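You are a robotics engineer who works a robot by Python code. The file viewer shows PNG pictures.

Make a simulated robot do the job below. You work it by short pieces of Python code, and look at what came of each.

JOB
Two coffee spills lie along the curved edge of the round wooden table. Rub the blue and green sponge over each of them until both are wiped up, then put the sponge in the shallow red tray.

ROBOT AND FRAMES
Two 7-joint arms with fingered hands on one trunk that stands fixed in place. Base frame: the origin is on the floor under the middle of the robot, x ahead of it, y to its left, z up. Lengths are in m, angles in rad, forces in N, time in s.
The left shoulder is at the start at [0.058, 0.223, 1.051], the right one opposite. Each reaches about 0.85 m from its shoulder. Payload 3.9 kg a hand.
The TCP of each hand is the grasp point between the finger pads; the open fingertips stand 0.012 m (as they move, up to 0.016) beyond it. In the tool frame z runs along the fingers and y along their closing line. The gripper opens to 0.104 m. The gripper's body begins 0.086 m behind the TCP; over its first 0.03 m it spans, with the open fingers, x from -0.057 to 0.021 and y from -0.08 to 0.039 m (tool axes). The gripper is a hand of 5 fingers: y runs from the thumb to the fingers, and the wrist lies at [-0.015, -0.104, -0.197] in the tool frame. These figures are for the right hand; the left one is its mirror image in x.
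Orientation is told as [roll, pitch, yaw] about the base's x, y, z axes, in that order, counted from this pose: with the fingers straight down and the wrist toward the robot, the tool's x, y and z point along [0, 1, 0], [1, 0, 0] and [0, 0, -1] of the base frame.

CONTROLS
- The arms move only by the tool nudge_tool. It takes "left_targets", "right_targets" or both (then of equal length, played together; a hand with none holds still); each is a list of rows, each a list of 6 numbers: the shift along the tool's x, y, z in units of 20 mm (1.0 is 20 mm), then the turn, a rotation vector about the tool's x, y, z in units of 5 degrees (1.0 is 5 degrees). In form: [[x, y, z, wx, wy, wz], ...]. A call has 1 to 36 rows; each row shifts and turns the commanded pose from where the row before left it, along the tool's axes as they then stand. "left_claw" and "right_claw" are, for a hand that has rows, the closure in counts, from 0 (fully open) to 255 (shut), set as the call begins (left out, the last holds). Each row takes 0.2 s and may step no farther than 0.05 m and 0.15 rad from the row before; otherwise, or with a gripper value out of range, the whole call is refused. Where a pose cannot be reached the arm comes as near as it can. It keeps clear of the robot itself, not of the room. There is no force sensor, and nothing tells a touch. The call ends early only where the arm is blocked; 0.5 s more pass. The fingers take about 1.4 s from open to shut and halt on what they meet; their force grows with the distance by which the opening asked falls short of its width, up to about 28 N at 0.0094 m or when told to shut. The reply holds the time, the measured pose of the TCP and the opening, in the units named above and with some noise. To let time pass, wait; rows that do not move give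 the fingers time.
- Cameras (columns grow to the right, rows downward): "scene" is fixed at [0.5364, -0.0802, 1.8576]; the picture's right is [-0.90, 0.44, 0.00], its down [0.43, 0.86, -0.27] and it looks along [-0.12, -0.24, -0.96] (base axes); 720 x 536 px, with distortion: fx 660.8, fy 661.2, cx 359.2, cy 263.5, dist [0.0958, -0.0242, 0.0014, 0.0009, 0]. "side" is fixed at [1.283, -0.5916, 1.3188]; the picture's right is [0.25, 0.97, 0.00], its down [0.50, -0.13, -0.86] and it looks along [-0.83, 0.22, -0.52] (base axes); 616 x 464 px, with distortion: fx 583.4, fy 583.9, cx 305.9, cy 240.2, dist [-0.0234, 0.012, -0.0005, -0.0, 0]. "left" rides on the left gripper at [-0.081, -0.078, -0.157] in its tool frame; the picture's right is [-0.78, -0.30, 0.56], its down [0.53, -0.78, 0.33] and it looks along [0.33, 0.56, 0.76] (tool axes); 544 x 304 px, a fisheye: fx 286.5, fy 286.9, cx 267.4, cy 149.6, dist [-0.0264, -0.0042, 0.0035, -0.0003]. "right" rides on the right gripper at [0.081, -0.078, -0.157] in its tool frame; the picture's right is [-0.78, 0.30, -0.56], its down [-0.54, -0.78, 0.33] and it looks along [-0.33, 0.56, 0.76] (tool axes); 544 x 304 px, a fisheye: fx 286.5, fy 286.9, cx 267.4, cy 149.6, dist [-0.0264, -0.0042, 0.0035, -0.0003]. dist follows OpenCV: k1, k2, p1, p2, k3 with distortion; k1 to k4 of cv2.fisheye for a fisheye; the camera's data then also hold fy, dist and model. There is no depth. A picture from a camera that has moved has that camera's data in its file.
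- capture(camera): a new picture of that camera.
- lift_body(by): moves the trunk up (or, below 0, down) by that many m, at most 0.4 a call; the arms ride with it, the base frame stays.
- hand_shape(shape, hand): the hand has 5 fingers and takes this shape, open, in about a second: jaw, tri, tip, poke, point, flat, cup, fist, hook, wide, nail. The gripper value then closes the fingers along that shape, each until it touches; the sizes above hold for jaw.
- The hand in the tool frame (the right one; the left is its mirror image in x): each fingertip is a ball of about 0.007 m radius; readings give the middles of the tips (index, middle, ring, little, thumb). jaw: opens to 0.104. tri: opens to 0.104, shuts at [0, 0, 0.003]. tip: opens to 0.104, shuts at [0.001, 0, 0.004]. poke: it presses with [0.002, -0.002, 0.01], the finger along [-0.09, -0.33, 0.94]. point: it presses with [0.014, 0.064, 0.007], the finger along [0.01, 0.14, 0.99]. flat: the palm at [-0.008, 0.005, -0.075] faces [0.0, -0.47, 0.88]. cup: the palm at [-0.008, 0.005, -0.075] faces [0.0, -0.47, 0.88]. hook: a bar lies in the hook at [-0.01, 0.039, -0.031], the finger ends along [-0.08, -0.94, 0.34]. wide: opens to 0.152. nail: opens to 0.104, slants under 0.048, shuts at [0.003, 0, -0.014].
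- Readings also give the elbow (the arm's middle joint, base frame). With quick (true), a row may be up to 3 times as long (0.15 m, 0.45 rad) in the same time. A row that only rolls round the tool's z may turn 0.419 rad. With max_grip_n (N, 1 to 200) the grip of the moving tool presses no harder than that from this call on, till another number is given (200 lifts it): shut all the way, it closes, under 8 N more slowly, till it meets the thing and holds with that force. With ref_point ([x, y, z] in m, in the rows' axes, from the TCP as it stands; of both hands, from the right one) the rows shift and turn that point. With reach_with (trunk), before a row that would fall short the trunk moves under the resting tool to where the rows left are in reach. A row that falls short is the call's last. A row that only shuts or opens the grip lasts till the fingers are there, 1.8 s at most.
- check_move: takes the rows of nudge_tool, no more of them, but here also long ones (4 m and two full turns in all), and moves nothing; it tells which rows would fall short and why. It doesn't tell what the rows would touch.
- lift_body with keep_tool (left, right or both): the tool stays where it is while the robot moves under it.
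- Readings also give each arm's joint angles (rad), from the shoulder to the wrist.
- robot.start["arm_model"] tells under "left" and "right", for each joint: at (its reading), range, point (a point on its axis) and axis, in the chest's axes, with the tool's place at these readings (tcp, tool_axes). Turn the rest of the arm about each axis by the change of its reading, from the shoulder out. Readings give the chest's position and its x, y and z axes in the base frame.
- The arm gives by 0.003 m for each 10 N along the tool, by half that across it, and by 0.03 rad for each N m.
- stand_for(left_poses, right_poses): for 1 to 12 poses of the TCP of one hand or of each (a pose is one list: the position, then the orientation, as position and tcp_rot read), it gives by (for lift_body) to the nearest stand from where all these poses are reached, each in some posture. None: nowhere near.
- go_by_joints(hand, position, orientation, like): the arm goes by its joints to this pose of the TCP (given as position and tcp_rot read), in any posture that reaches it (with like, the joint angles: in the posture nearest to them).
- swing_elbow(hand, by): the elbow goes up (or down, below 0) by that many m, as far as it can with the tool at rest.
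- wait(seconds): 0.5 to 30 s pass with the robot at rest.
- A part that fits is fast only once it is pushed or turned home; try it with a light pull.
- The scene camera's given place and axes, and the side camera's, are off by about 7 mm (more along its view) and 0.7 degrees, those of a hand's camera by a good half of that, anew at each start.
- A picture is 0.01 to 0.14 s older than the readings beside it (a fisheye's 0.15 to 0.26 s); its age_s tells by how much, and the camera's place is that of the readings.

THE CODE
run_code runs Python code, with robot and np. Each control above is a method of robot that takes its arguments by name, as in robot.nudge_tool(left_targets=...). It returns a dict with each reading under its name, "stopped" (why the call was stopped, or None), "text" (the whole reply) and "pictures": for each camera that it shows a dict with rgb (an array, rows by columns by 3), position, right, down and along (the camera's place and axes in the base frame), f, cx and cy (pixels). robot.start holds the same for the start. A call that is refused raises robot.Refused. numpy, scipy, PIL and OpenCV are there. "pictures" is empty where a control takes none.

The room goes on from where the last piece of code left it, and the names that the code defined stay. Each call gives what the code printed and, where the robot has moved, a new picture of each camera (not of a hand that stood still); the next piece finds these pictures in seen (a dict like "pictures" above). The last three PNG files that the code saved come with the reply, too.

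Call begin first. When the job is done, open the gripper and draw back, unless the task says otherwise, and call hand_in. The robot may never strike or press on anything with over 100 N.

Request:
begin()

```text
The code runs in /workdir/runs/start0.
t: 0.0
left_position: [0.5074, -0.0043, 0.9914]
left_tcp_rot: [-0.001, 0.002, 0.002]
left_width: 0.1035
left_shape: jaw
left_fingertips: [[-0.0056, 0.0575, 0.0031], [0.0114, 0.0593, 0.0044], [0.0284, 0.0599, 0.0011], [0.0437, 0.0556, -0.0188], [0.0005, -0.0595, 0.0013]]
left_joint angles: [2.054, 0.328, -1.491, 1.785, 1.26, -1.609, 1.442]
left_elbow: [0.3574, 0.3095, 1.1516]
right_position: [0.3968, -0.479, 0.9821]
right_tcp_rot: [0.0, 0.003, -0.002]
right_width: 0.1035
right_shape: jaw
right_fingertips: [[0.0058, 0.0582, 0.0026], [-0.0109, 0.0585, 0.0045], [-0.028, 0.0598, 0.0001], [-0.0426, 0.0568, -0.0184], [0.0003, -0.0589, 0.002]]
right_joint angles: [0.339, 1.241, 0.597, 1.983, 1.337, -1.775, 0.216]
right_elbow: [0.0912, -0.5364, 0.9584]
trunk travel left (down, up): [-0.175, 0.216]
chest position: [0.0195, -0.0021, 1.0563]
chest axes: [[0.9858, 0.0007, -0.1679], [-0.0004, 1.0, 0.002], [0.1679, -0.0019, 0.9858]]
at 0 s; pictures: scene, right, left, side
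```

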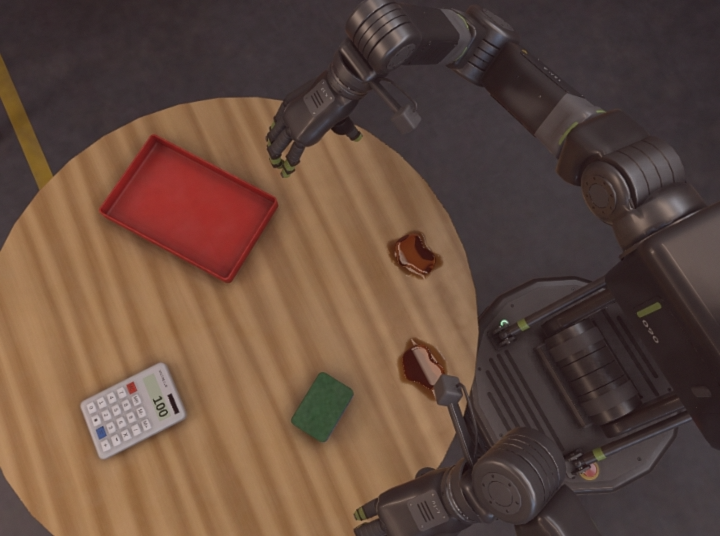

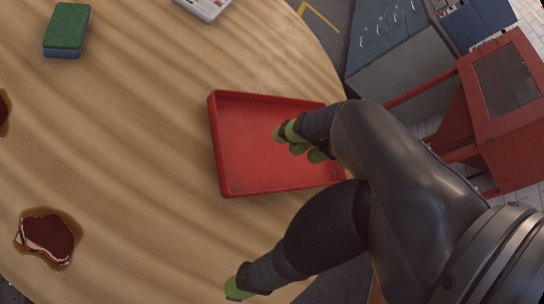

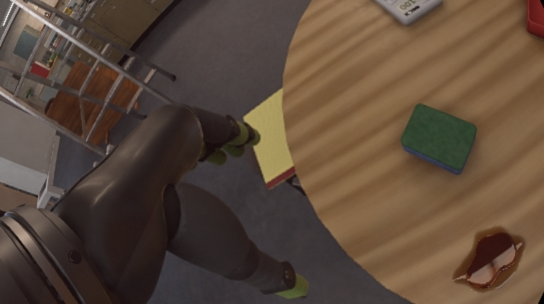

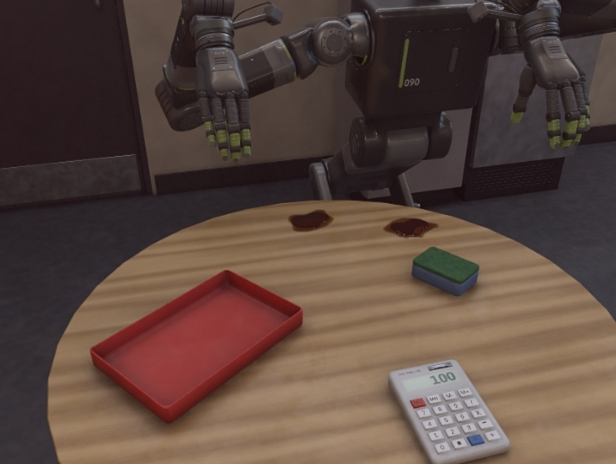

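```python
import json, os
s=robot.start
for k,v in s.items():
    if k not in('pictures','text'): print(k, v)
for c,p in s['pictures'].items():
    print(c,{k:(v if k!='rgb' else v.shape) for k,v in p.items()})
print([m for m in dir(robot) if not m.startswith('_')])
print(os.listdir('.'))
```

```text
stopped None
t 0.0
left_position [0.5074, -0.0043, 0.9914]
left_tcp_rot [-0.001, 0.002, 0.002]
left_width 0.1035
left_shape jaw
left_fingertips [[-0.0056, 0.0575, 0.0031], [0.0114, 0.0593, 0.0044], [0.0284, 0.0599, 0.0011], [0.0437, 0.0556, -0.0188], [0.0005, -0.0595, 0.0013]]
left_joint angles [2.054, 0.328, -1.491, 1.785, 1.26, -1.609, 1.442]
left_elbow [0.3574, 0.3095, 1.1516]
right_position [0.3968, -0.479, 0.9821]
right_tcp_rot [0.0, 0.003, -0.002]
right_width 0.1035
right_shape jaw
right_fingertips [[0.0058, 0.0582, 0.0026], [-0.0109, 0.0585, 0.0045], [-0.028, 0.0598, 0.0001], [-0.0426, 0.0568, -0.0184], [0.0003, -0.0589, 0.002]]
right_joint angles [0.339, 1.241, 0.597, 1.983, 1.337, -1.775, 0.216]
right_elbow [0.0912, -0.5364, 0.9584]
trunk travel left (down, up) [-0.175, 0.216]
chest position [0.0195, -0.0021, 1.0563]
chest axes [[0.9858, 0.0007, -0.1679], [-0.0004, 1.0, 0.002], [0.1679, -0.0019, 0.9858]]
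arm_model {'left': {'at': [2.05408, 0.32725, -1.49034, 1.78582, 1.25995, -1.60902, 1.44217], 'range': [[-1.15192, 2.96706], [-0.40143, 2.56563], [-2.56563, 2.56563], [0.03491, 2.51327], [-2.86234, 2.86234], [-2.00713, 2.00713], [-3.00197, 3.00197]], 'point': [[0.0386, 0.1556, 0.0001], [0.0386, 0.2251, 0.0], [0.1209, 0.2568, 0.0433], [0.318, 0.3118, 0.1487], [0.3414, 0.2182, 0.1702], [0.354, 0.0145, 0.1955], [0.394, 0.0144, 0.1578]], 'axis': [[-0.0003, -1.0, 0.0019], [-0.4658, 0.0019, 0.8849], [-0.838, -0.3221, -0.4404], [0.4871, -0.078, -0.8698], [-0.0613, 0.9905, -0.1231], [-0.6804, -0.1318, -0.7209], [-0.7274, 0.0017, 0.6862]], 'slides': [False, False, False, False, False, False, False], 'tcp': [0.4901, -0.001, 0.0187], 'tool_axes': [[-0.0012, 1.0, -0.0037], [0.9858, 0.0018, 0.168], [0.168, -0.0035, -0.9858]]}, 'right': {'at': [0.33947, 1.24128, 0.59673, 1.982, 1.33762, -1.7757, 0.2166], 'range': [[-1.15192, 2.96706], [-0.40143, 2.56563], [-2.56563, 2.56563], [0.03491, 2.51327], [-2.86234, 2.86234], [-2.00713, 2.00713], [-3.00197, 3.00197]], 'point': [[0.0385, -0.1515, 0.0007], [0.0384, -0.221, 0.0009], [0.049, -0.314, -0.0289], [0.0858, -0.5348, -0.0829], [0.1418, -0.533, -0.0015], [0.2464, -0.4892, 0.1701], [0.2864, -0.4893, 0.1323]], 'axis': [[-0.0003, -1.0, 0.0019], [-0.9425, -0.0003, -0.3342], [0.1078, -0.9468, -0.3031], [-0.7913, -0.2663, 0.5504], [0.5086, 0.2129, 0.8343], [0.1473, -0.9762, 0.1593], [0.7271, -0.0023, -0.6865]], 'slides': [False, False, False, False, False, False, False], 'tcp': [0.3824, -0.4748, -0.0069], 'tool_axes': [[0.0002, 1.0, -0.0031], [0.9859, 0.0003, 0.1676], [0.1676, -0.0031, -0.9859]]}}
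scene {'position': array([ 0.5364, -0.0802,  1.8576]), 'right': array([-0.8958,  0.4445,  0.    ]), 'down': array([ 0.4276,  0.8616, -0.2734]), 'along': array([-0.1215, -0.2449, -0.9619]), 'f': 660.8, 'cx': 359.2, 'cy': 263.5, 'fy': 661.2, 'dist': array([ 0.0958, -0.0242,  0.0014,  0.0009,  0.    ]), 'model': 'radial', 'age_s': 0.072, 'rgb': (536, 720, 3)}
right {'position': array([ 0.3202, -0.397 ,  1.1401]), 'right': array([ 0.2971, -0.7761,  0.5564]), 'down': array([-0.7772, -0.535 , -0.3313]), 'along': array([ 0.5548, -0.334 , -0.7621]), 'f': 286.5, 'cx': 267.4, 'cy': 149.6, 'fy': 286.9, 'dist': array([-0.0264, -0.0042,  0.0035, -0.0003]), 'model': 'fisheye', 'age_s': 0.22, 'rgb': (304, 544, 3)}
left {'position': array([ 0.4297, -0.0858,  1.1493]), 'right': array([-0.2937, -0.7769, -0.557 ]), 'down': array([-0.7782,  0.5327, -0.3328]), 'along': array([ 0.5552,  0.3357, -0.7609]), 'f': 286.5, 'cx': 267.4, 'cy': 149.6, 'fy': 286.9, 'dist': array([-0.0264, -0.0042,  0.0035, -0.0003]), 'model': 'fisheye', 'age_s': 0.244, 'rgb': (304, 544, 3)}
side {'position': array([ 1.283 , -0.5916,  1.3188]), 'right': array([0.2535, 0.9673, 0.    ]), 'down': array([ 0.4995, -0.1309, -0.8564]), 'along': array([-0.8284,  0.2171, -0.5164]), 'f': 583.4, 'cx': 305.9, 'cy': 240.2, 'fy': 583.9, 'dist': array([-0.0234,  0.012 , -0.0005, -0.    ,  0.    ]), 'model': 'radial', 'age_s': 0.099, 'rgb': (464, 616, 3)}
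['Refused', 'start']
['now.json', '.link', '.new', '.mark', '.shown', 'printed.txt', 'pics']
at 0 s; pictures: none, as the robot has not moved
```

```python
import cv2
from PIL import Image
from scipy.spatial.transform import Rotation as Rot
np.set_printoptions(precision=4,suppress=True)
def Kmat(p): return np.array([[p['f'],0,p['cx']],[0,p['fy'],p['cy']],[0,0,1.]])
def Rcam(p): return np.stack([p['right'],p['down'],p['along']],1)
def ray(p,uv):
    uv=np.array(uv,float).reshape(-1,1,2)
    if p['model']=='fisheye': n=cv2.fisheye.undistortPoints(uv,Kmat(p),np.array(p['dist'],float))
    else: n=cv2.undistortPoints(uv,Kmat(p),np.array(p['dist'],float))
    n=n.reshape(-1,2); d=np.c_[n,np.ones(len(n))]@Rcam(p).T
    return d/np.linalg.norm(d,axis=1,keepdims=True)
def onz(p,uv,z):
    d=ray(p,uv); t=(z-p['position'][2])/d[:,2]
    return p['position']+d*t[:,None]
def proj(p,X):
    X=np.array(X,float).reshape(-1,3); c=(X-p['position'])@Rcam(p)
    if p['model']=='fisheye': uv,_=cv2.fisheye.projectPoints(c.reshape(-1,1,3),np.zeros(3),np.zeros(3),Kmat(p),np.array(p['dist'],float))
    else: uv,_=cv2.projectPoints(c.reshape(-1,1,3),np.zeros(3),np.zeros(3),Kmat(p),np.array(p['dist'],float))
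    return uv.reshape(-1,2)
def tri(obs):
    A=np.zeros((3,3));b=np.zeros(3)
    for p,uv in obs:
        d=ray(p,uv)[0];M=np.eye(3)-np.outer(d,d);A+=M;b+=M@p['position']
    X=np.linalg.solve(A,b)
    return X,[np.round(proj(p,X)[0]-uv,1) for p,uv in obs]
def crop(p,box,s=6,name=None,grid=10,gain=1.0):
    x0,y0,x1,y1=box
    im=p['rgb'][y0:y1,x0:x1]
    im=np.clip(im.astype(float)*gain,0,255).astype(np.uint8)
    im=cv2.resize(im,None,fx=s,fy=s,interpolation=cv2.INTER_CUBIC)
    im=np.ascontiguousarray(im)
    if grid:
        for x in range((x0//grid+1)*grid,x1,grid):
            X=int((x-x0+.5)*s); cv2.line(im,(X,0),(X,8),(255,255,255),1)
            if x%(2*grid)==0: cv2.putText(im,str(x),(X-12,20),0,0.4,(255,255,255),1)
        for y in range((y0//grid+1)*grid,y1,grid):
            Y=int((y-y0+.5)*s); cv2.line(im,(0,Y),(8,Y),(255,255,255),1)
            if y%(2*grid)==0: cv2.putText(im,str(y),(10,Y+4),0,0.4,(255,255,255),1)
    if name: Image.fromarray(im).save(name)
    return im
P0=robot.start['pictures']
crop(P0['scene'],(280,220,490,460),4,'a.png',gain=1.3)
crop(P0['side'],(270,190,500,310),5,'b.png',gain=1.3)
crop(P0['left'],(380,80,544,304),4,'c.png',gain=1.3)
```

```text
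at 0 s; pictures: a.png, b.png, c.png
```

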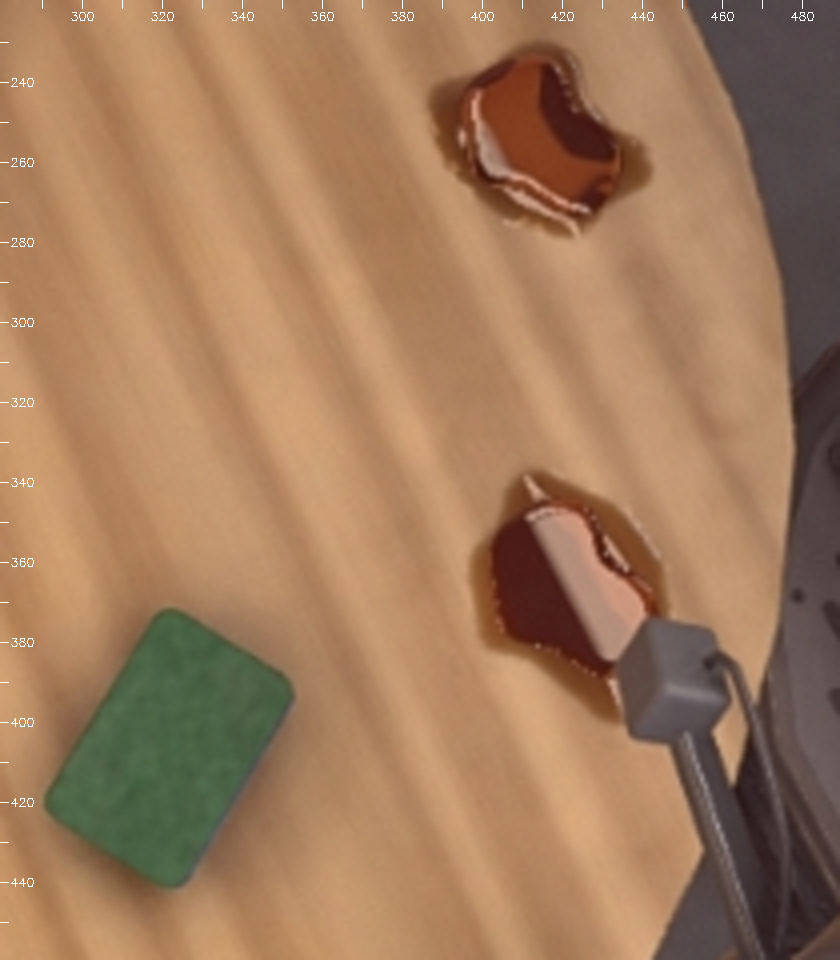

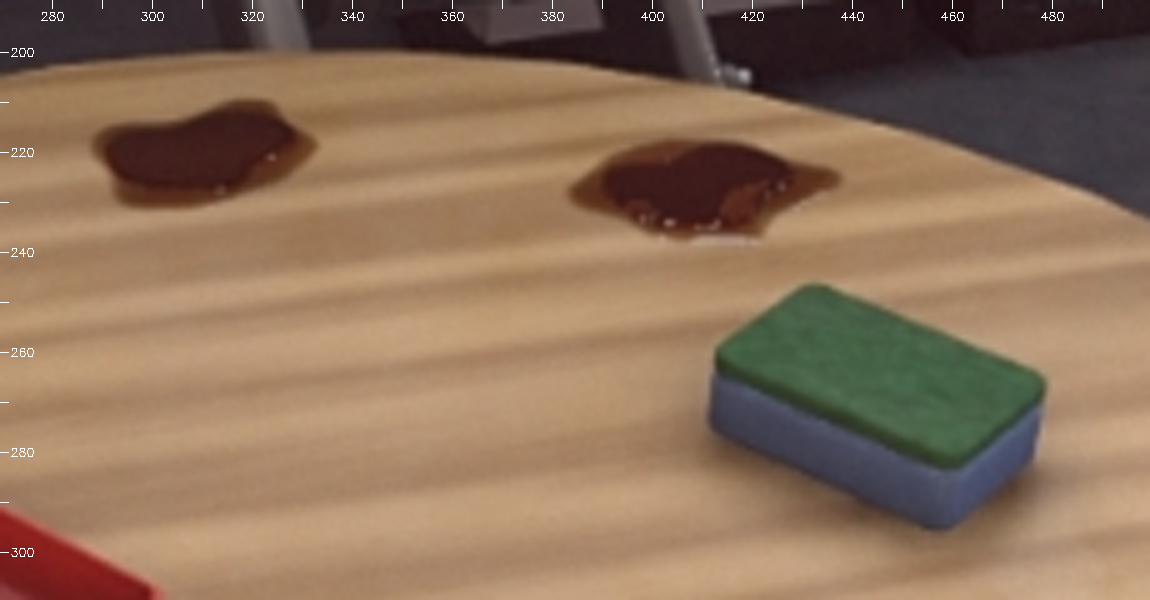

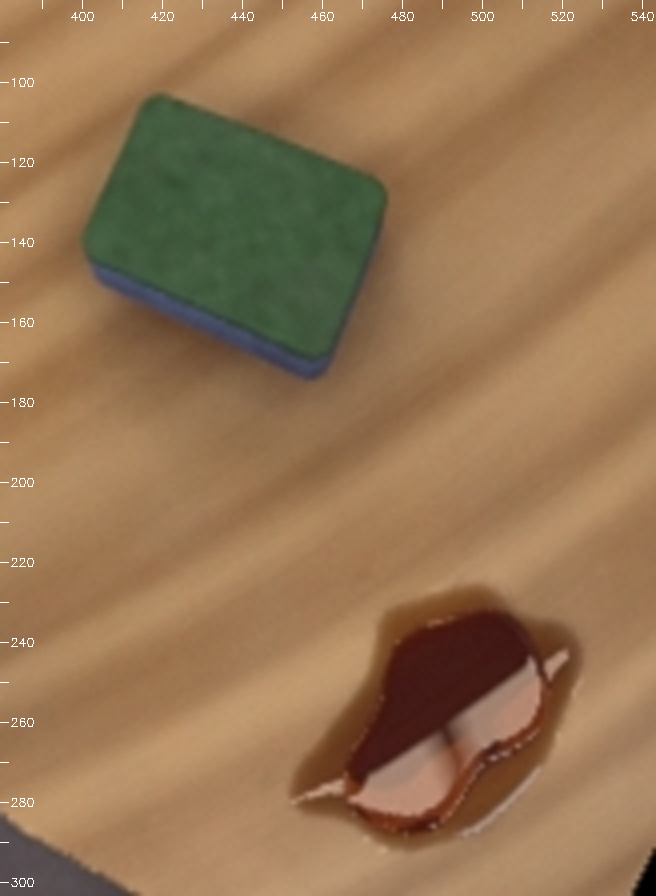

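```python
S,D,L,Rr=P0['scene'],P0['side'],P0['left'],P0['right']
sc=dict(A=(321,369.5),B=(354.5,391),C=(324,443.5),D=(289,421))
sd=dict(A=(411,260.5),B=(432,244.5),C=(480.5,265.5),D=(460,283))
lf=dict(A=(478,125.5),B=(460,171),C=(398.5,142.5),D=(417,101))
for k in 'ABCD':
    print(k,tri([(S,sc[k]),(D,sd[k]),(L,lf[k])]))
    print('  sd',tri([(S,sc[k]),(D,sd[k])])[0],'sl',tri([(S,sc[k]),(L,lf[k])])[0],'dl',tri([(D,sd[k]),(L,lf[k])])[0])
print('spill1',tri([(S,(415,255)),(D,(310,220)),(Rr,(47,237))]))
print('spill2',tri([(S,(422,366)),(D,(409,227)),(L,(491,259))]))
crop(P0['right'],(0,0,130,290),4,'a.png',gain=1.3)
crop(P0['scene'],(80,120,300,300),5,'b.png',gain=1.3)
crop(P0['side'],(80,260,320,430),5,'c.png',gain=1.3)
```

```text
A (array([ 0.5362, -0.2171,  0.7866]), [array([0.4, 3. ]), array([-1.7, -0.1]), array([ 1.2, -0.9])])
  sd [ 0.5367 -0.2183  0.7879] sl [ 0.5367 -0.2202  0.7791] dl [ 0.5365 -0.2146  0.7862]
B (array([ 0.5018, -0.1618,  0.7883]), [array([1.4, 3.3]), array([-1. ,  0.2]), array([ 2.3, -2.2])])
  sd [ 0.5034 -0.1644  0.7908] sl [ 0.5029 -0.165   0.7706] dl [ 0.501  -0.1585  0.7875]
C (array([ 0.5807, -0.1119,  0.7876]), [array([0.5, 3.7]), array([-1.2, -0.2]), array([ 2.4, -1.2])])
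  sd [ 0.5811 -0.1142  0.7886] sl [ 0.5793 -0.1125  0.7913] dl [ 0.5811 -0.1089  0.7868]
D (array([ 0.6162, -0.1675,  0.7869]), [array([-0.2,  3.4]), array([-1.3, -0.4]), array([ 2.1, -0.5])])
  sd [ 0.6158 -0.1691  0.787 ] sl [ 0.6147 -0.1678  0.7902] dl [ 0.6174 -0.1652  0.7864]
spill1 (array([ 0.302 , -0.3294,  0.7538]), [array([1.2, 0.9]), array([-1.6, -0.1]), array([ 0.2, -1.7])])
spill2 (array([ 0.3824, -0.1503,  0.7558]), [array([1.9, 3.6]), array([-0.9,  0.1]), array([ 3. , -2.5])])
at 0 s; pictures: a.png, b.png, c.png
```

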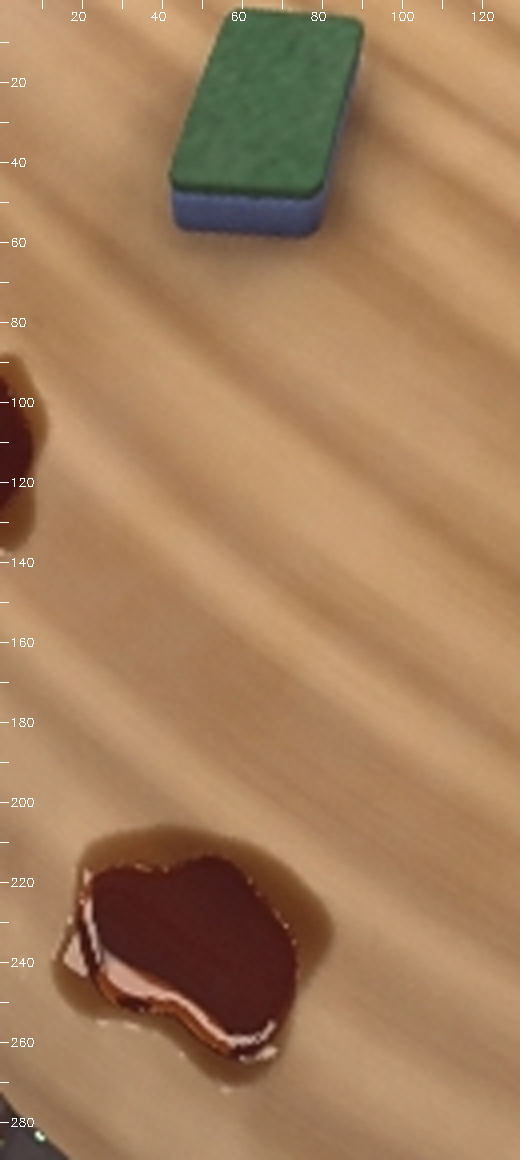

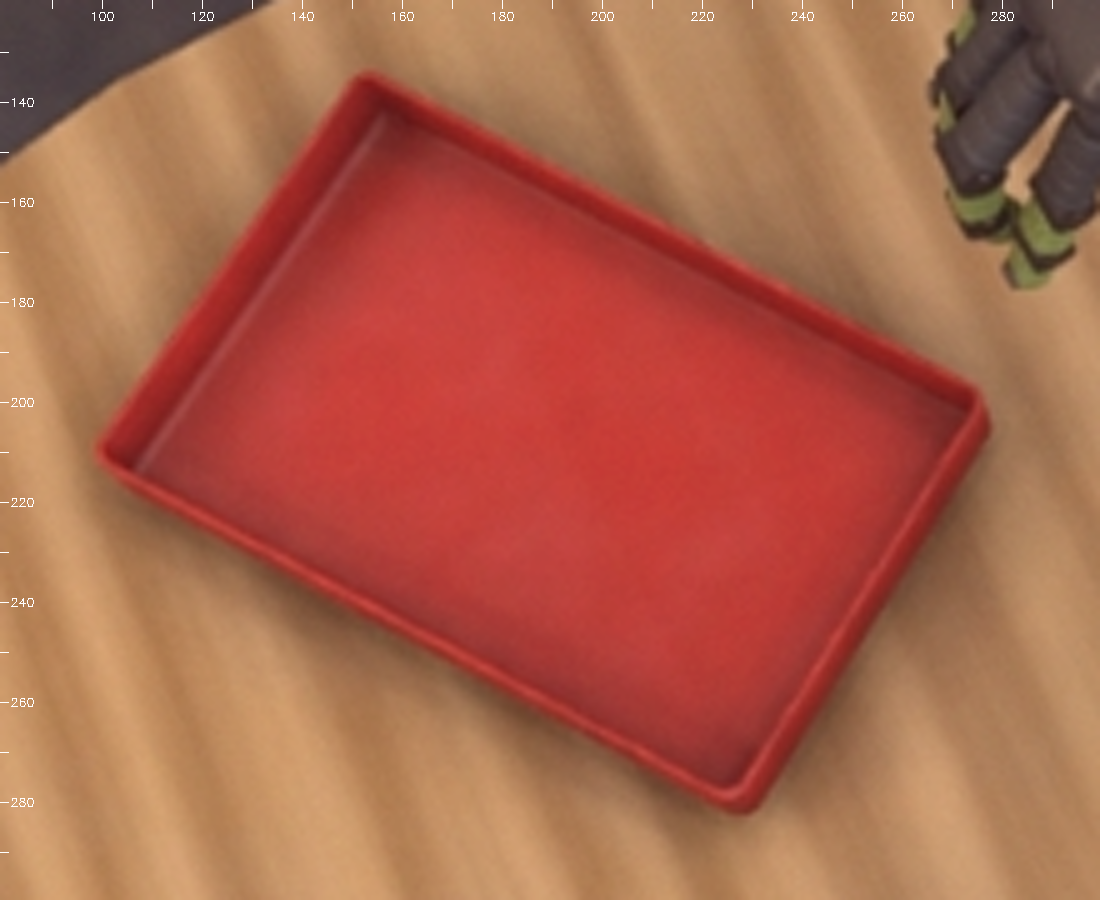

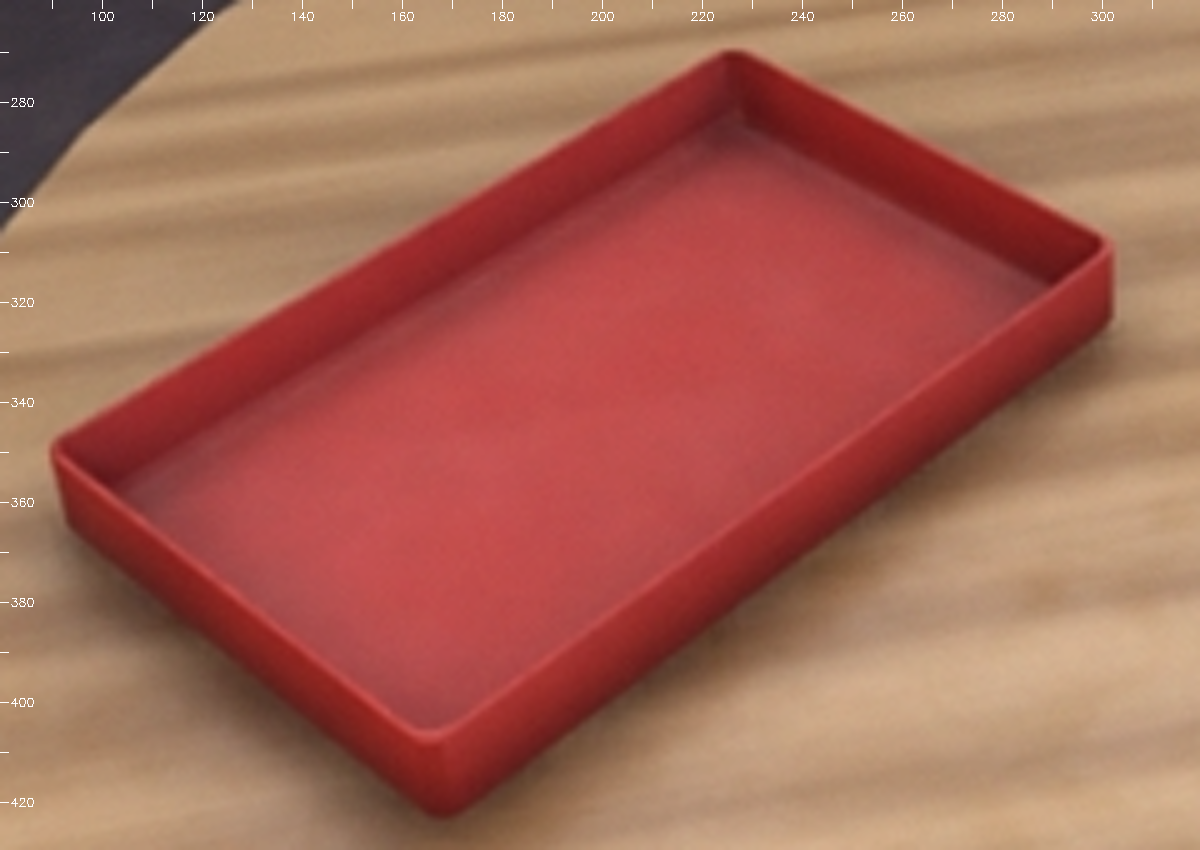

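```python
ts=[(152.5,133),(277,197.5),(227,281),(98,210.5)]
td=[(88.5,349),(226,268.5),(303.5,307.5),(165,409)]
TR=[]
for a,b in zip(ts,td):
    X,e=tri([(S,a),(D,b)]);TR.append(X);print(X,e)
TR=np.array(TR);print('tray c',TR.mean(0))
ZT=0.755
e=onz(S,[(240,97),(150,111),(50,178),(400,156),(450,220),(475,290),(478,330),(474,378),(455,432),(443,458)],ZT)
A=np.c_[2*e[:,0],2*e[:,1],np.ones(len(e))];b=(e[:,:2]**2).sum(1);c=np.linalg.lstsq(A,b,rcond=None)[0]
TC=c[:2];TRAD=np.sqrt(c[2]+c[0]**2+c[1]**2);print('table',TC,TRAD)
print('calc',onz(S,[(81,402),(166,362),(187,418),(102,460)],ZT+0.012))
R0=np.array([[0,1,0],[1,0,0],[0,0,-1.]]).T
def Rof(rpy): return Rot.from_euler('xyz',rpy).as_matrix()@R0
def rpyof(R): return Rot.from_matrix(R@R0.T).as_euler('xyz')
for hand in('left','right'):
  for yaw in(-58,32):
    y=np.radians(yaw)
    for nm,p in dict(sp=[.559,-.165,.775],s1=[.302,-.329,.775],s2=[.382,-.15,.775],tray=[*TR.mean(0)[:2],.78]).items():
        try:
            r=robot.stand_for(**{hand+'_poses':[p+[0,0,y]]})
            print(hand,yaw,nm,r['text'][:200].replace('\n',' | '))
        except Exception as ex: print(hand,yaw,nm,ex)
```

```text
[ 0.6224 -0.7288  0.7821] [array([0.4, 1.8]), array([-2.1, -0.8])]
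[ 0.4769 -0.5196  0.7848] [array([0.2, 2.1]), array([-2. , -0.8])]
[ 0.6129 -0.4218  0.786 ] [array([-0. ,  1.3]), array([-1.4, -0.4])]
[ 0.759  -0.6331  0.7829] [array([0.2, 1.9]), array([-2.4, -0.9])]
tray c [ 0.6178 -0.5758  0.784 ]
table [ 0.6329 -0.3729] 0.4160176089142091
calc [[ 0.8969 -0.3499  0.767 ]
 [ 0.7551 -0.3486  0.767 ]
 [ 0.7579 -0.251   0.767 ]
 [ 0.8972 -0.2519  0.767 ]]
left -58 sp by: -0.1
left -58 s1 by: None
left -58 s2 by: 0.0
left -58 tray by: None
left 32 sp by: -0.1
left 32 s1 by: None
left 32 s2 by: 0.0
left 32 tray by: None
right -58 sp by: 0.0
right -58 s1 by: 0.1
right -58 s2 by: 0.0
right -58 tray by: -0.1
right 32 sp by: 0.0
right 32 s1 by: 0.0
right 32 s2 by: 0.0
right 32 tray by: None
at 0 s; pictures: scene, side
```

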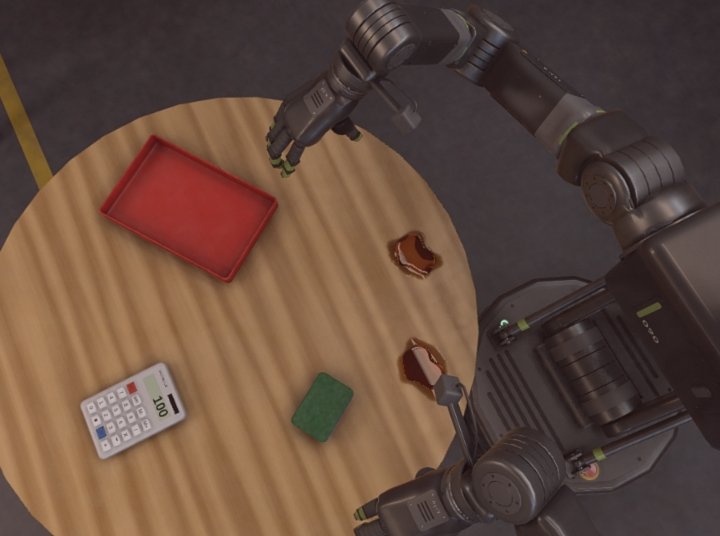

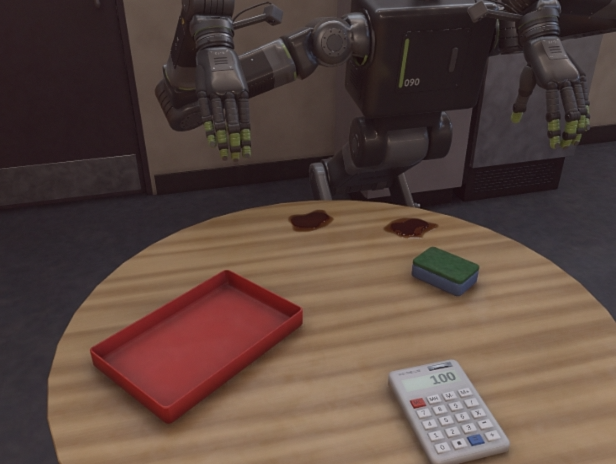

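```python
st=dict(robot.start)
CMD={h:[np.array(st[h+'_position']),Rof(st[h+'_tcp_rot'])] for h in('left','right')}
def rows_to(p0,R_0,p1,R1,step=0.03,astep=0.12,n=None):
    p0=np.array(p0,float);p1=np.array(p1,float)
    rv=Rot.from_matrix(R_0.T@R1).as_rotvec()
    if n is None: n=max(1,int(np.ceil(max(np.linalg.norm(p1-p0)/step,np.linalg.norm(rv)/astep)-1e-9)))
    rows=[];R=R_0.copy()
    for i in range(n):
        d=R.T@((p1-p0)/n)
        rows.append([float(v) for v in list(d/0.02)+list(np.degrees(rv/n)/5)])
        R=R@Rot.from_rotvec(rv/n).as_matrix()
    return rows
def path_rows(h,wps,step=0.03,astep=0.12,frm=None):
    p,R=frm if frm is not None else CMD[h];rows=[]
    for w in wps:
        p1=np.array(w[0],float);R1=w[1] if w[1] is not None else R
        if np.ndim(R1)==1: R1=Rof(R1)
        s=w[2] if len(w)>2 else step
        rows+=rows_to(p,R,p1,R1,s,astep);p,R=p1,R1
    return rows,p,R
def show(r,h):
    print('t',r.get('t'),'stop',r['stopped'],h,r.get(h+'_position'),r.get(h+'_tcp_rot'),'w',r.get(h+'_width'),'elb',r.get(h+'_elbow'),'q',r.get(h+'_joint angles'))
def check(h,wps,frm=None):
    rows,p,R=path_rows(h,wps,step=0.5,astep=0.7,frm=frm)
    r=robot.check_move(**{h+'_targets':rows});print(r['text']);return r
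def go(h,wps,step=0.03,astep=0.12,claw=None,verbose=True,**kw):
    global st
    rows,p,R=path_rows(h,wps,step,astep)
    for i in range(0,len(rows),36):
        a={h+'_targets':rows[i:i+36]}
        if claw is not None: a[h+'_claw']=claw
        r=robot.nudge_tool(**a,**kw);st=r
        if r['stopped']:
            print('STOPPED',r['text']);CMD[h]=[np.array(r[h+'_position']),Rof(r[h+'_tcp_rot'])];return r
    CMD[h]=[p,R]
    if verbose: show(r,h);print('   err',np.array(r[h+'_position'])-p, 'rot err',Rot.from_matrix(Rof(r[h+'_tcp_rot'])@R.T).as_rotvec())
    return r
YG=np.radians(-58.1)
check('left',[([0.45,0.25,1.0],[0,0,0])])
check('right',[([0.50,-0.30,0.95],[0,0,-0.5]),([0.559,-0.165,0.90],[0,0,YG]),([0.559,-0.165,0.775],None)])
```

```text
every row is in reach
left fingertips at the last pose, as now bent (base frame): [[0.507, 0.244, 0.998], [0.508, 0.261, 0.997], [0.509, 0.278, 1.001], [0.506, 0.293, 1.02], [0.39, 0.25, 0.999]]
every row is in reach
right fingertips at the last pose, as now bent (base frame): [[0.594, -0.209, 0.775], [0.58, -0.219, 0.773], [0.565, -0.228, 0.777], [0.552, -0.234, 0.796], [0.527, -0.113, 0.775]]
at 0 s; pictures: scene, side
```

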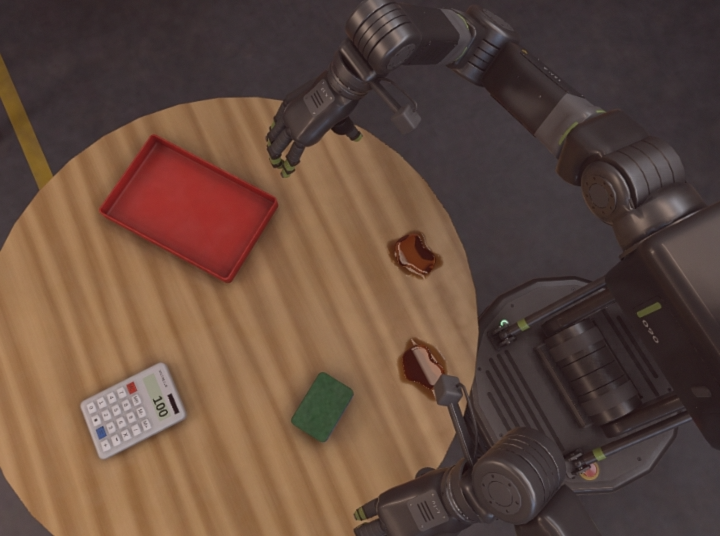

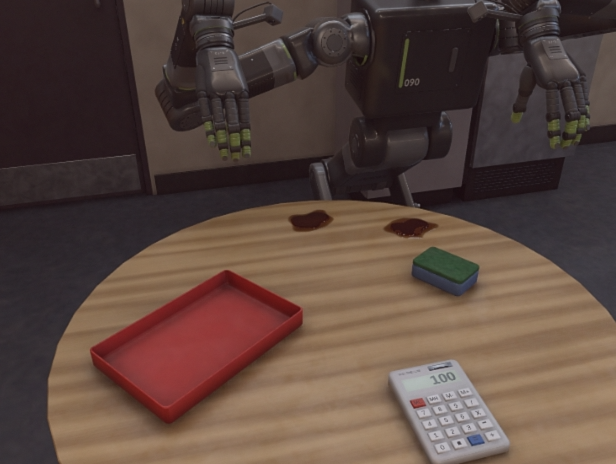

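```python
r=go('left',[([0.45,0.25,1.0],[0,0,0])])
print(r['text'])
```

```text
t 2.9 stop None left [0.4501, 0.2504, 1.0021] [0.0, 0.002, 0.002] w 0.1037 elb [0.2027, 0.5159, 1.1021] q [2.005, 1.15, -1.351, 2.19, 1.381, -1.562, 1.026]
   err [0.0001 0.0004 0.0021] rot err [-0.     0.002  0.002]
t: 2.9
left_position: [0.4501, 0.2504, 1.0021]
left_tcp_rot: [0.0, 0.002, 0.002]
left_width: 0.1037
left_shape: jaw
left_fingertips: [[-0.0056, 0.0575, 0.0031], [0.0114, 0.0593, 0.0044], [0.0284, 0.0599, 0.0011], [0.0437, 0.0556, -0.0188], [0.0005, -0.0595, 0.0013]]
left_joint angles: [2.005, 1.15, -1.351, 2.19, 1.381, -1.562, 1.026]
left_elbow: [0.2027, 0.5159, 1.1021]
right_position: [0.3961, -0.4783, 0.9829]
right_tcp_rot: [0.002, 0.003, -0.002]
right_width: 0.1035
right_shape: jaw
right_fingertips: [[0.0058, 0.0582, 0.0026], [-0.0109, 0.0585, 0.0045], [-0.028, 0.0598, 0.0001], [-0.0426, 0.0568, -0.0184], [0.0003, -0.0589, 0.002]]
right_joint angles: [0.326, 1.227, 0.593, 1.979, 1.323, -1.77, 0.206]
right_elbow: [0.0896, -0.5342, 0.961]
left joints allow a turn about the tool's z of: [3.665, -2.443]
trunk travel left (down, up): [-0.175, 0.216]
chest position: [0.018, -0.0003, 1.0624]
chest axes: [[0.9871, 0.0002, -0.1601], [-0.0001, 1.0, 0.0007], [0.1601, -0.0006, 0.9871]]
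at 3 s; pictures: scene, left, side
```

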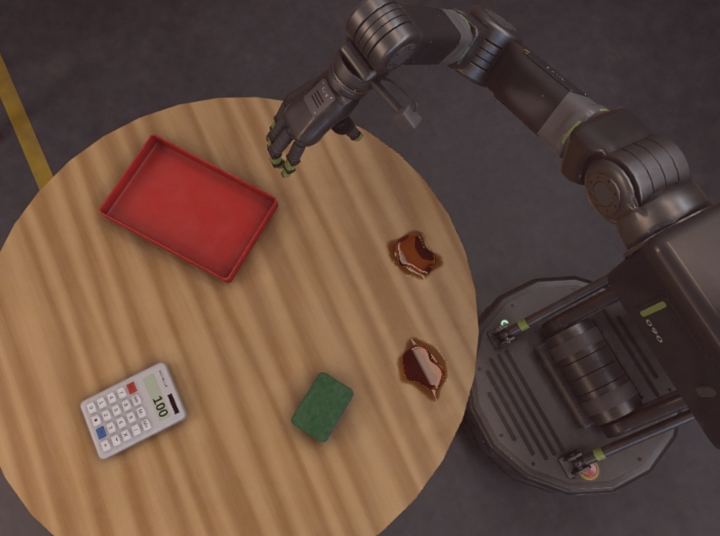

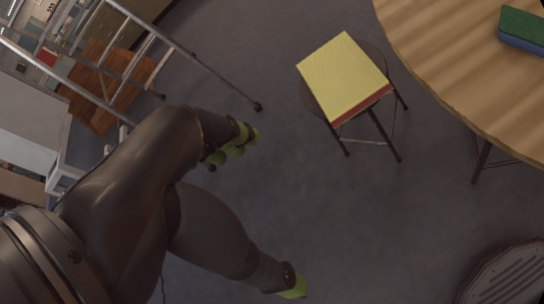

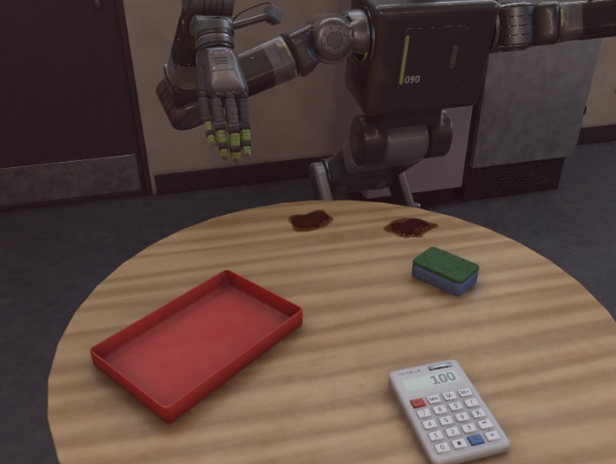

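```python
P1=dict(seen)
r=go('right',[([0.50,-0.30,0.95],[0,0,-0.5]),([0.559,-0.165,0.88],[0,0,YG])])
```

```text
t 7.0 stop None right [0.5586, -0.1617, 0.883] [0.002, 0.002, -1.012] w 0.1038 elb [0.3564, -0.3552, 1.0702] q [1.778, 0.478, -1.555, 1.663, 1.061, -1.957, 2.082]
   err [-0.0004  0.0033  0.003 ] rot err [ 0.0028 -0.0006  0.002 ]
at 7 s; pictures: scene, right, side
```

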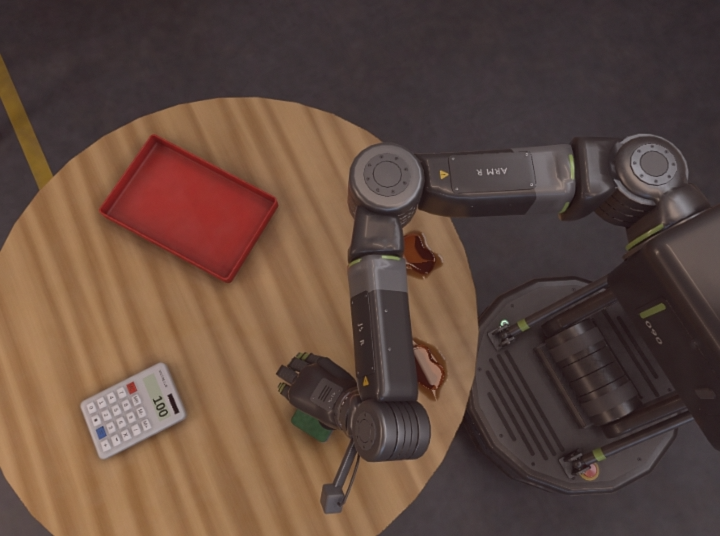

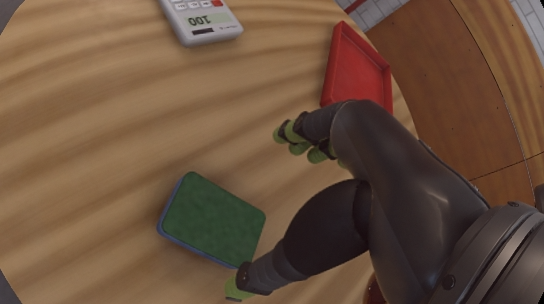

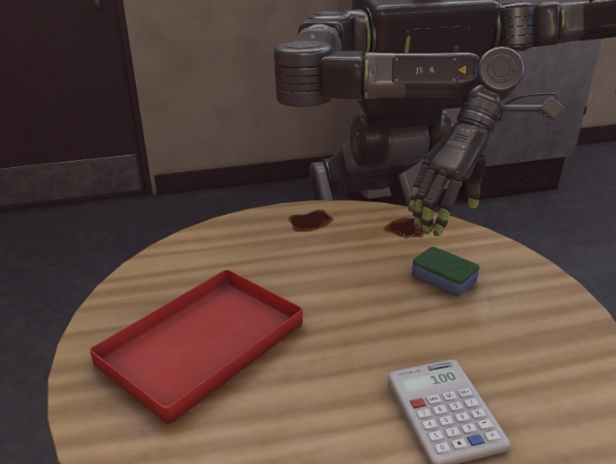

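```python
P2=dict(seen)
def tips(r,h='right'):
    return np.array(r[h+'_position'])+np.array(r[h+'_fingertips'])@Rof(r[h+'_tcp_rot']).T
def overlay(p,box,s,pts,name,gain=1.4,col=(255,255,0)):
    im=crop(p,box,s,None,gain=gain)
    for uv in proj(p,pts):
        cv2.circle(im,(int((uv[0]-box[0]+.5)*s),int((uv[1]-box[1]+.5)*s)),3,col,-1)
    Image.fromarray(im).save(name)
SP=np.array([[0.5362,-0.2171,0.787],[0.5018,-0.1618,0.787],[0.5807,-0.1119,0.787],[0.6162,-0.1675,0.787]])
overlay(seen['right'],(140,100,360,304),5,np.r_[SP,tips(st)],'a.png')
overlay(seen['side'],(380,160,510,310),6,np.r_[SP,tips(st)],'b.png')
overlay(seen['scene'],(260,330,380,460),6,np.r_[SP,tips(st)],'c.png')
```

```text
at 7 s; pictures: a.png, b.png, c.png
```

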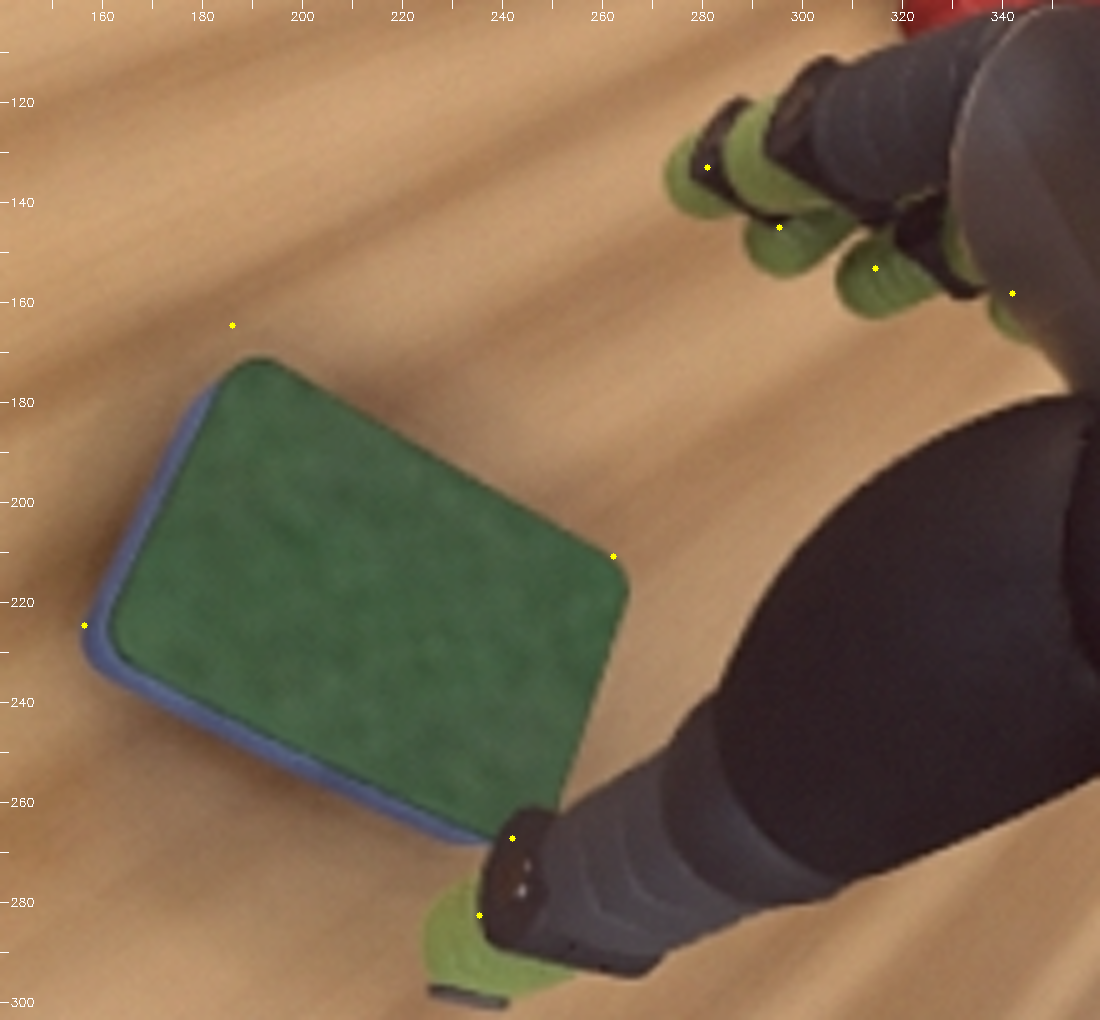

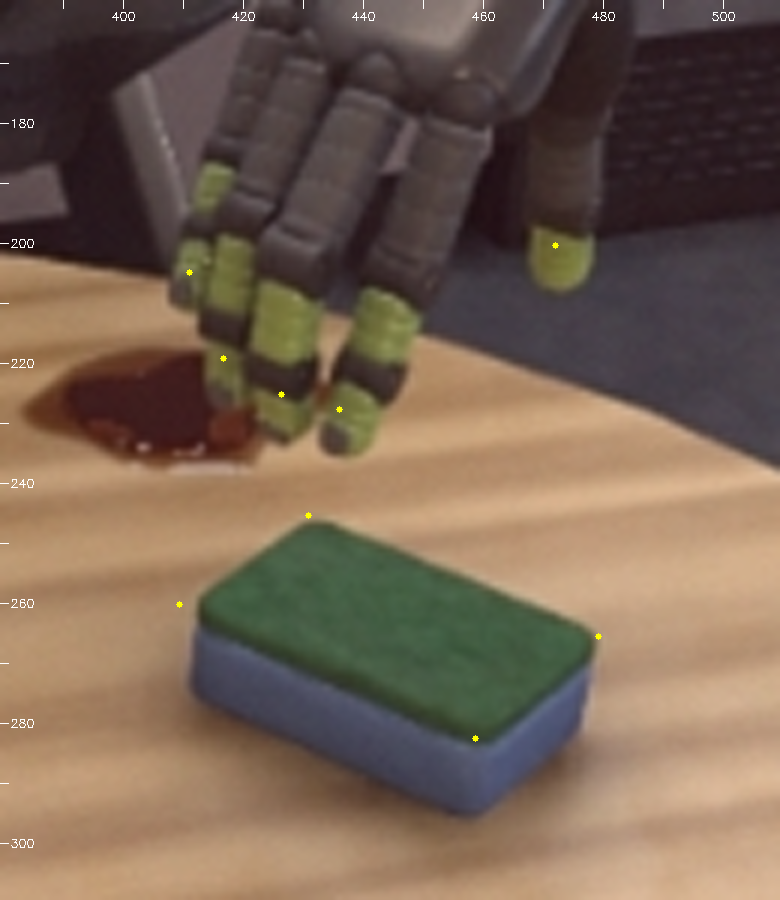

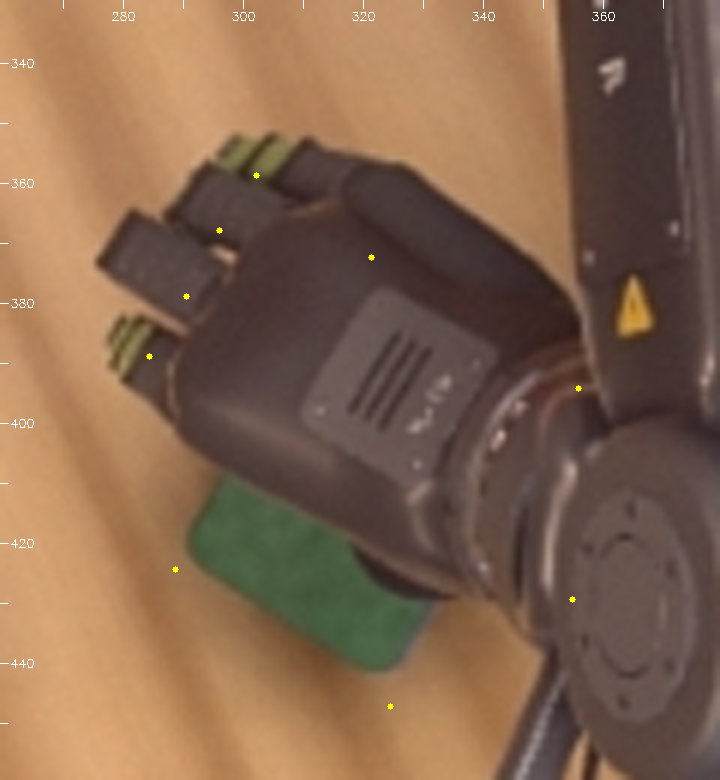

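```python
from scipy.optimize import least_squares
def adj(p,x):
    q=dict(p);Rc=Rcam(p);Rn=Rc@Rot.from_rotvec(x[3:]).as_matrix()
    q['position']=p['position']+Rc@x[:3];q['right'],q['down'],q['along']=Rn.T
    return q
cams=['scene','side','left','right']
T2=tips(st); T0r=tips(robot.start,'right'); T0l=tips(robot.start,'left')
crop(P0['side'],(190,110,270,170),10,'a.png',gain=1.6)
crop(P0['side'],(500,100,600,160),10,'b.png',gain=1.6)
crop(P0['scene'],(255,115,375,190),9,'c.png',gain=1.6)
print(proj(P0['side'],T0r),proj(P0['side'],T0l),proj(P0['scene'],T0r),sep='\n')
```

```text
[[243.1344 149.1714]
 [232.3268 151.4861]
 [220.9658 150.1936]
 [209.9836 138.767 ]
 [228.6198 123.2315]]
[[553.8945 141.2375]
 [563.9834 141.4433]
 [574.2125 138.557 ]
 [584.04   124.4258]
 [515.5927 115.0452]]
[[288.2958 170.5617]
 [283.3989 161.561 ]
 [277.2766 150.8084]
 [273.3169 135.7482]
 [359.7305 134.221 ]]
at 7 s; pictures: a.png, b.png, c.png
```

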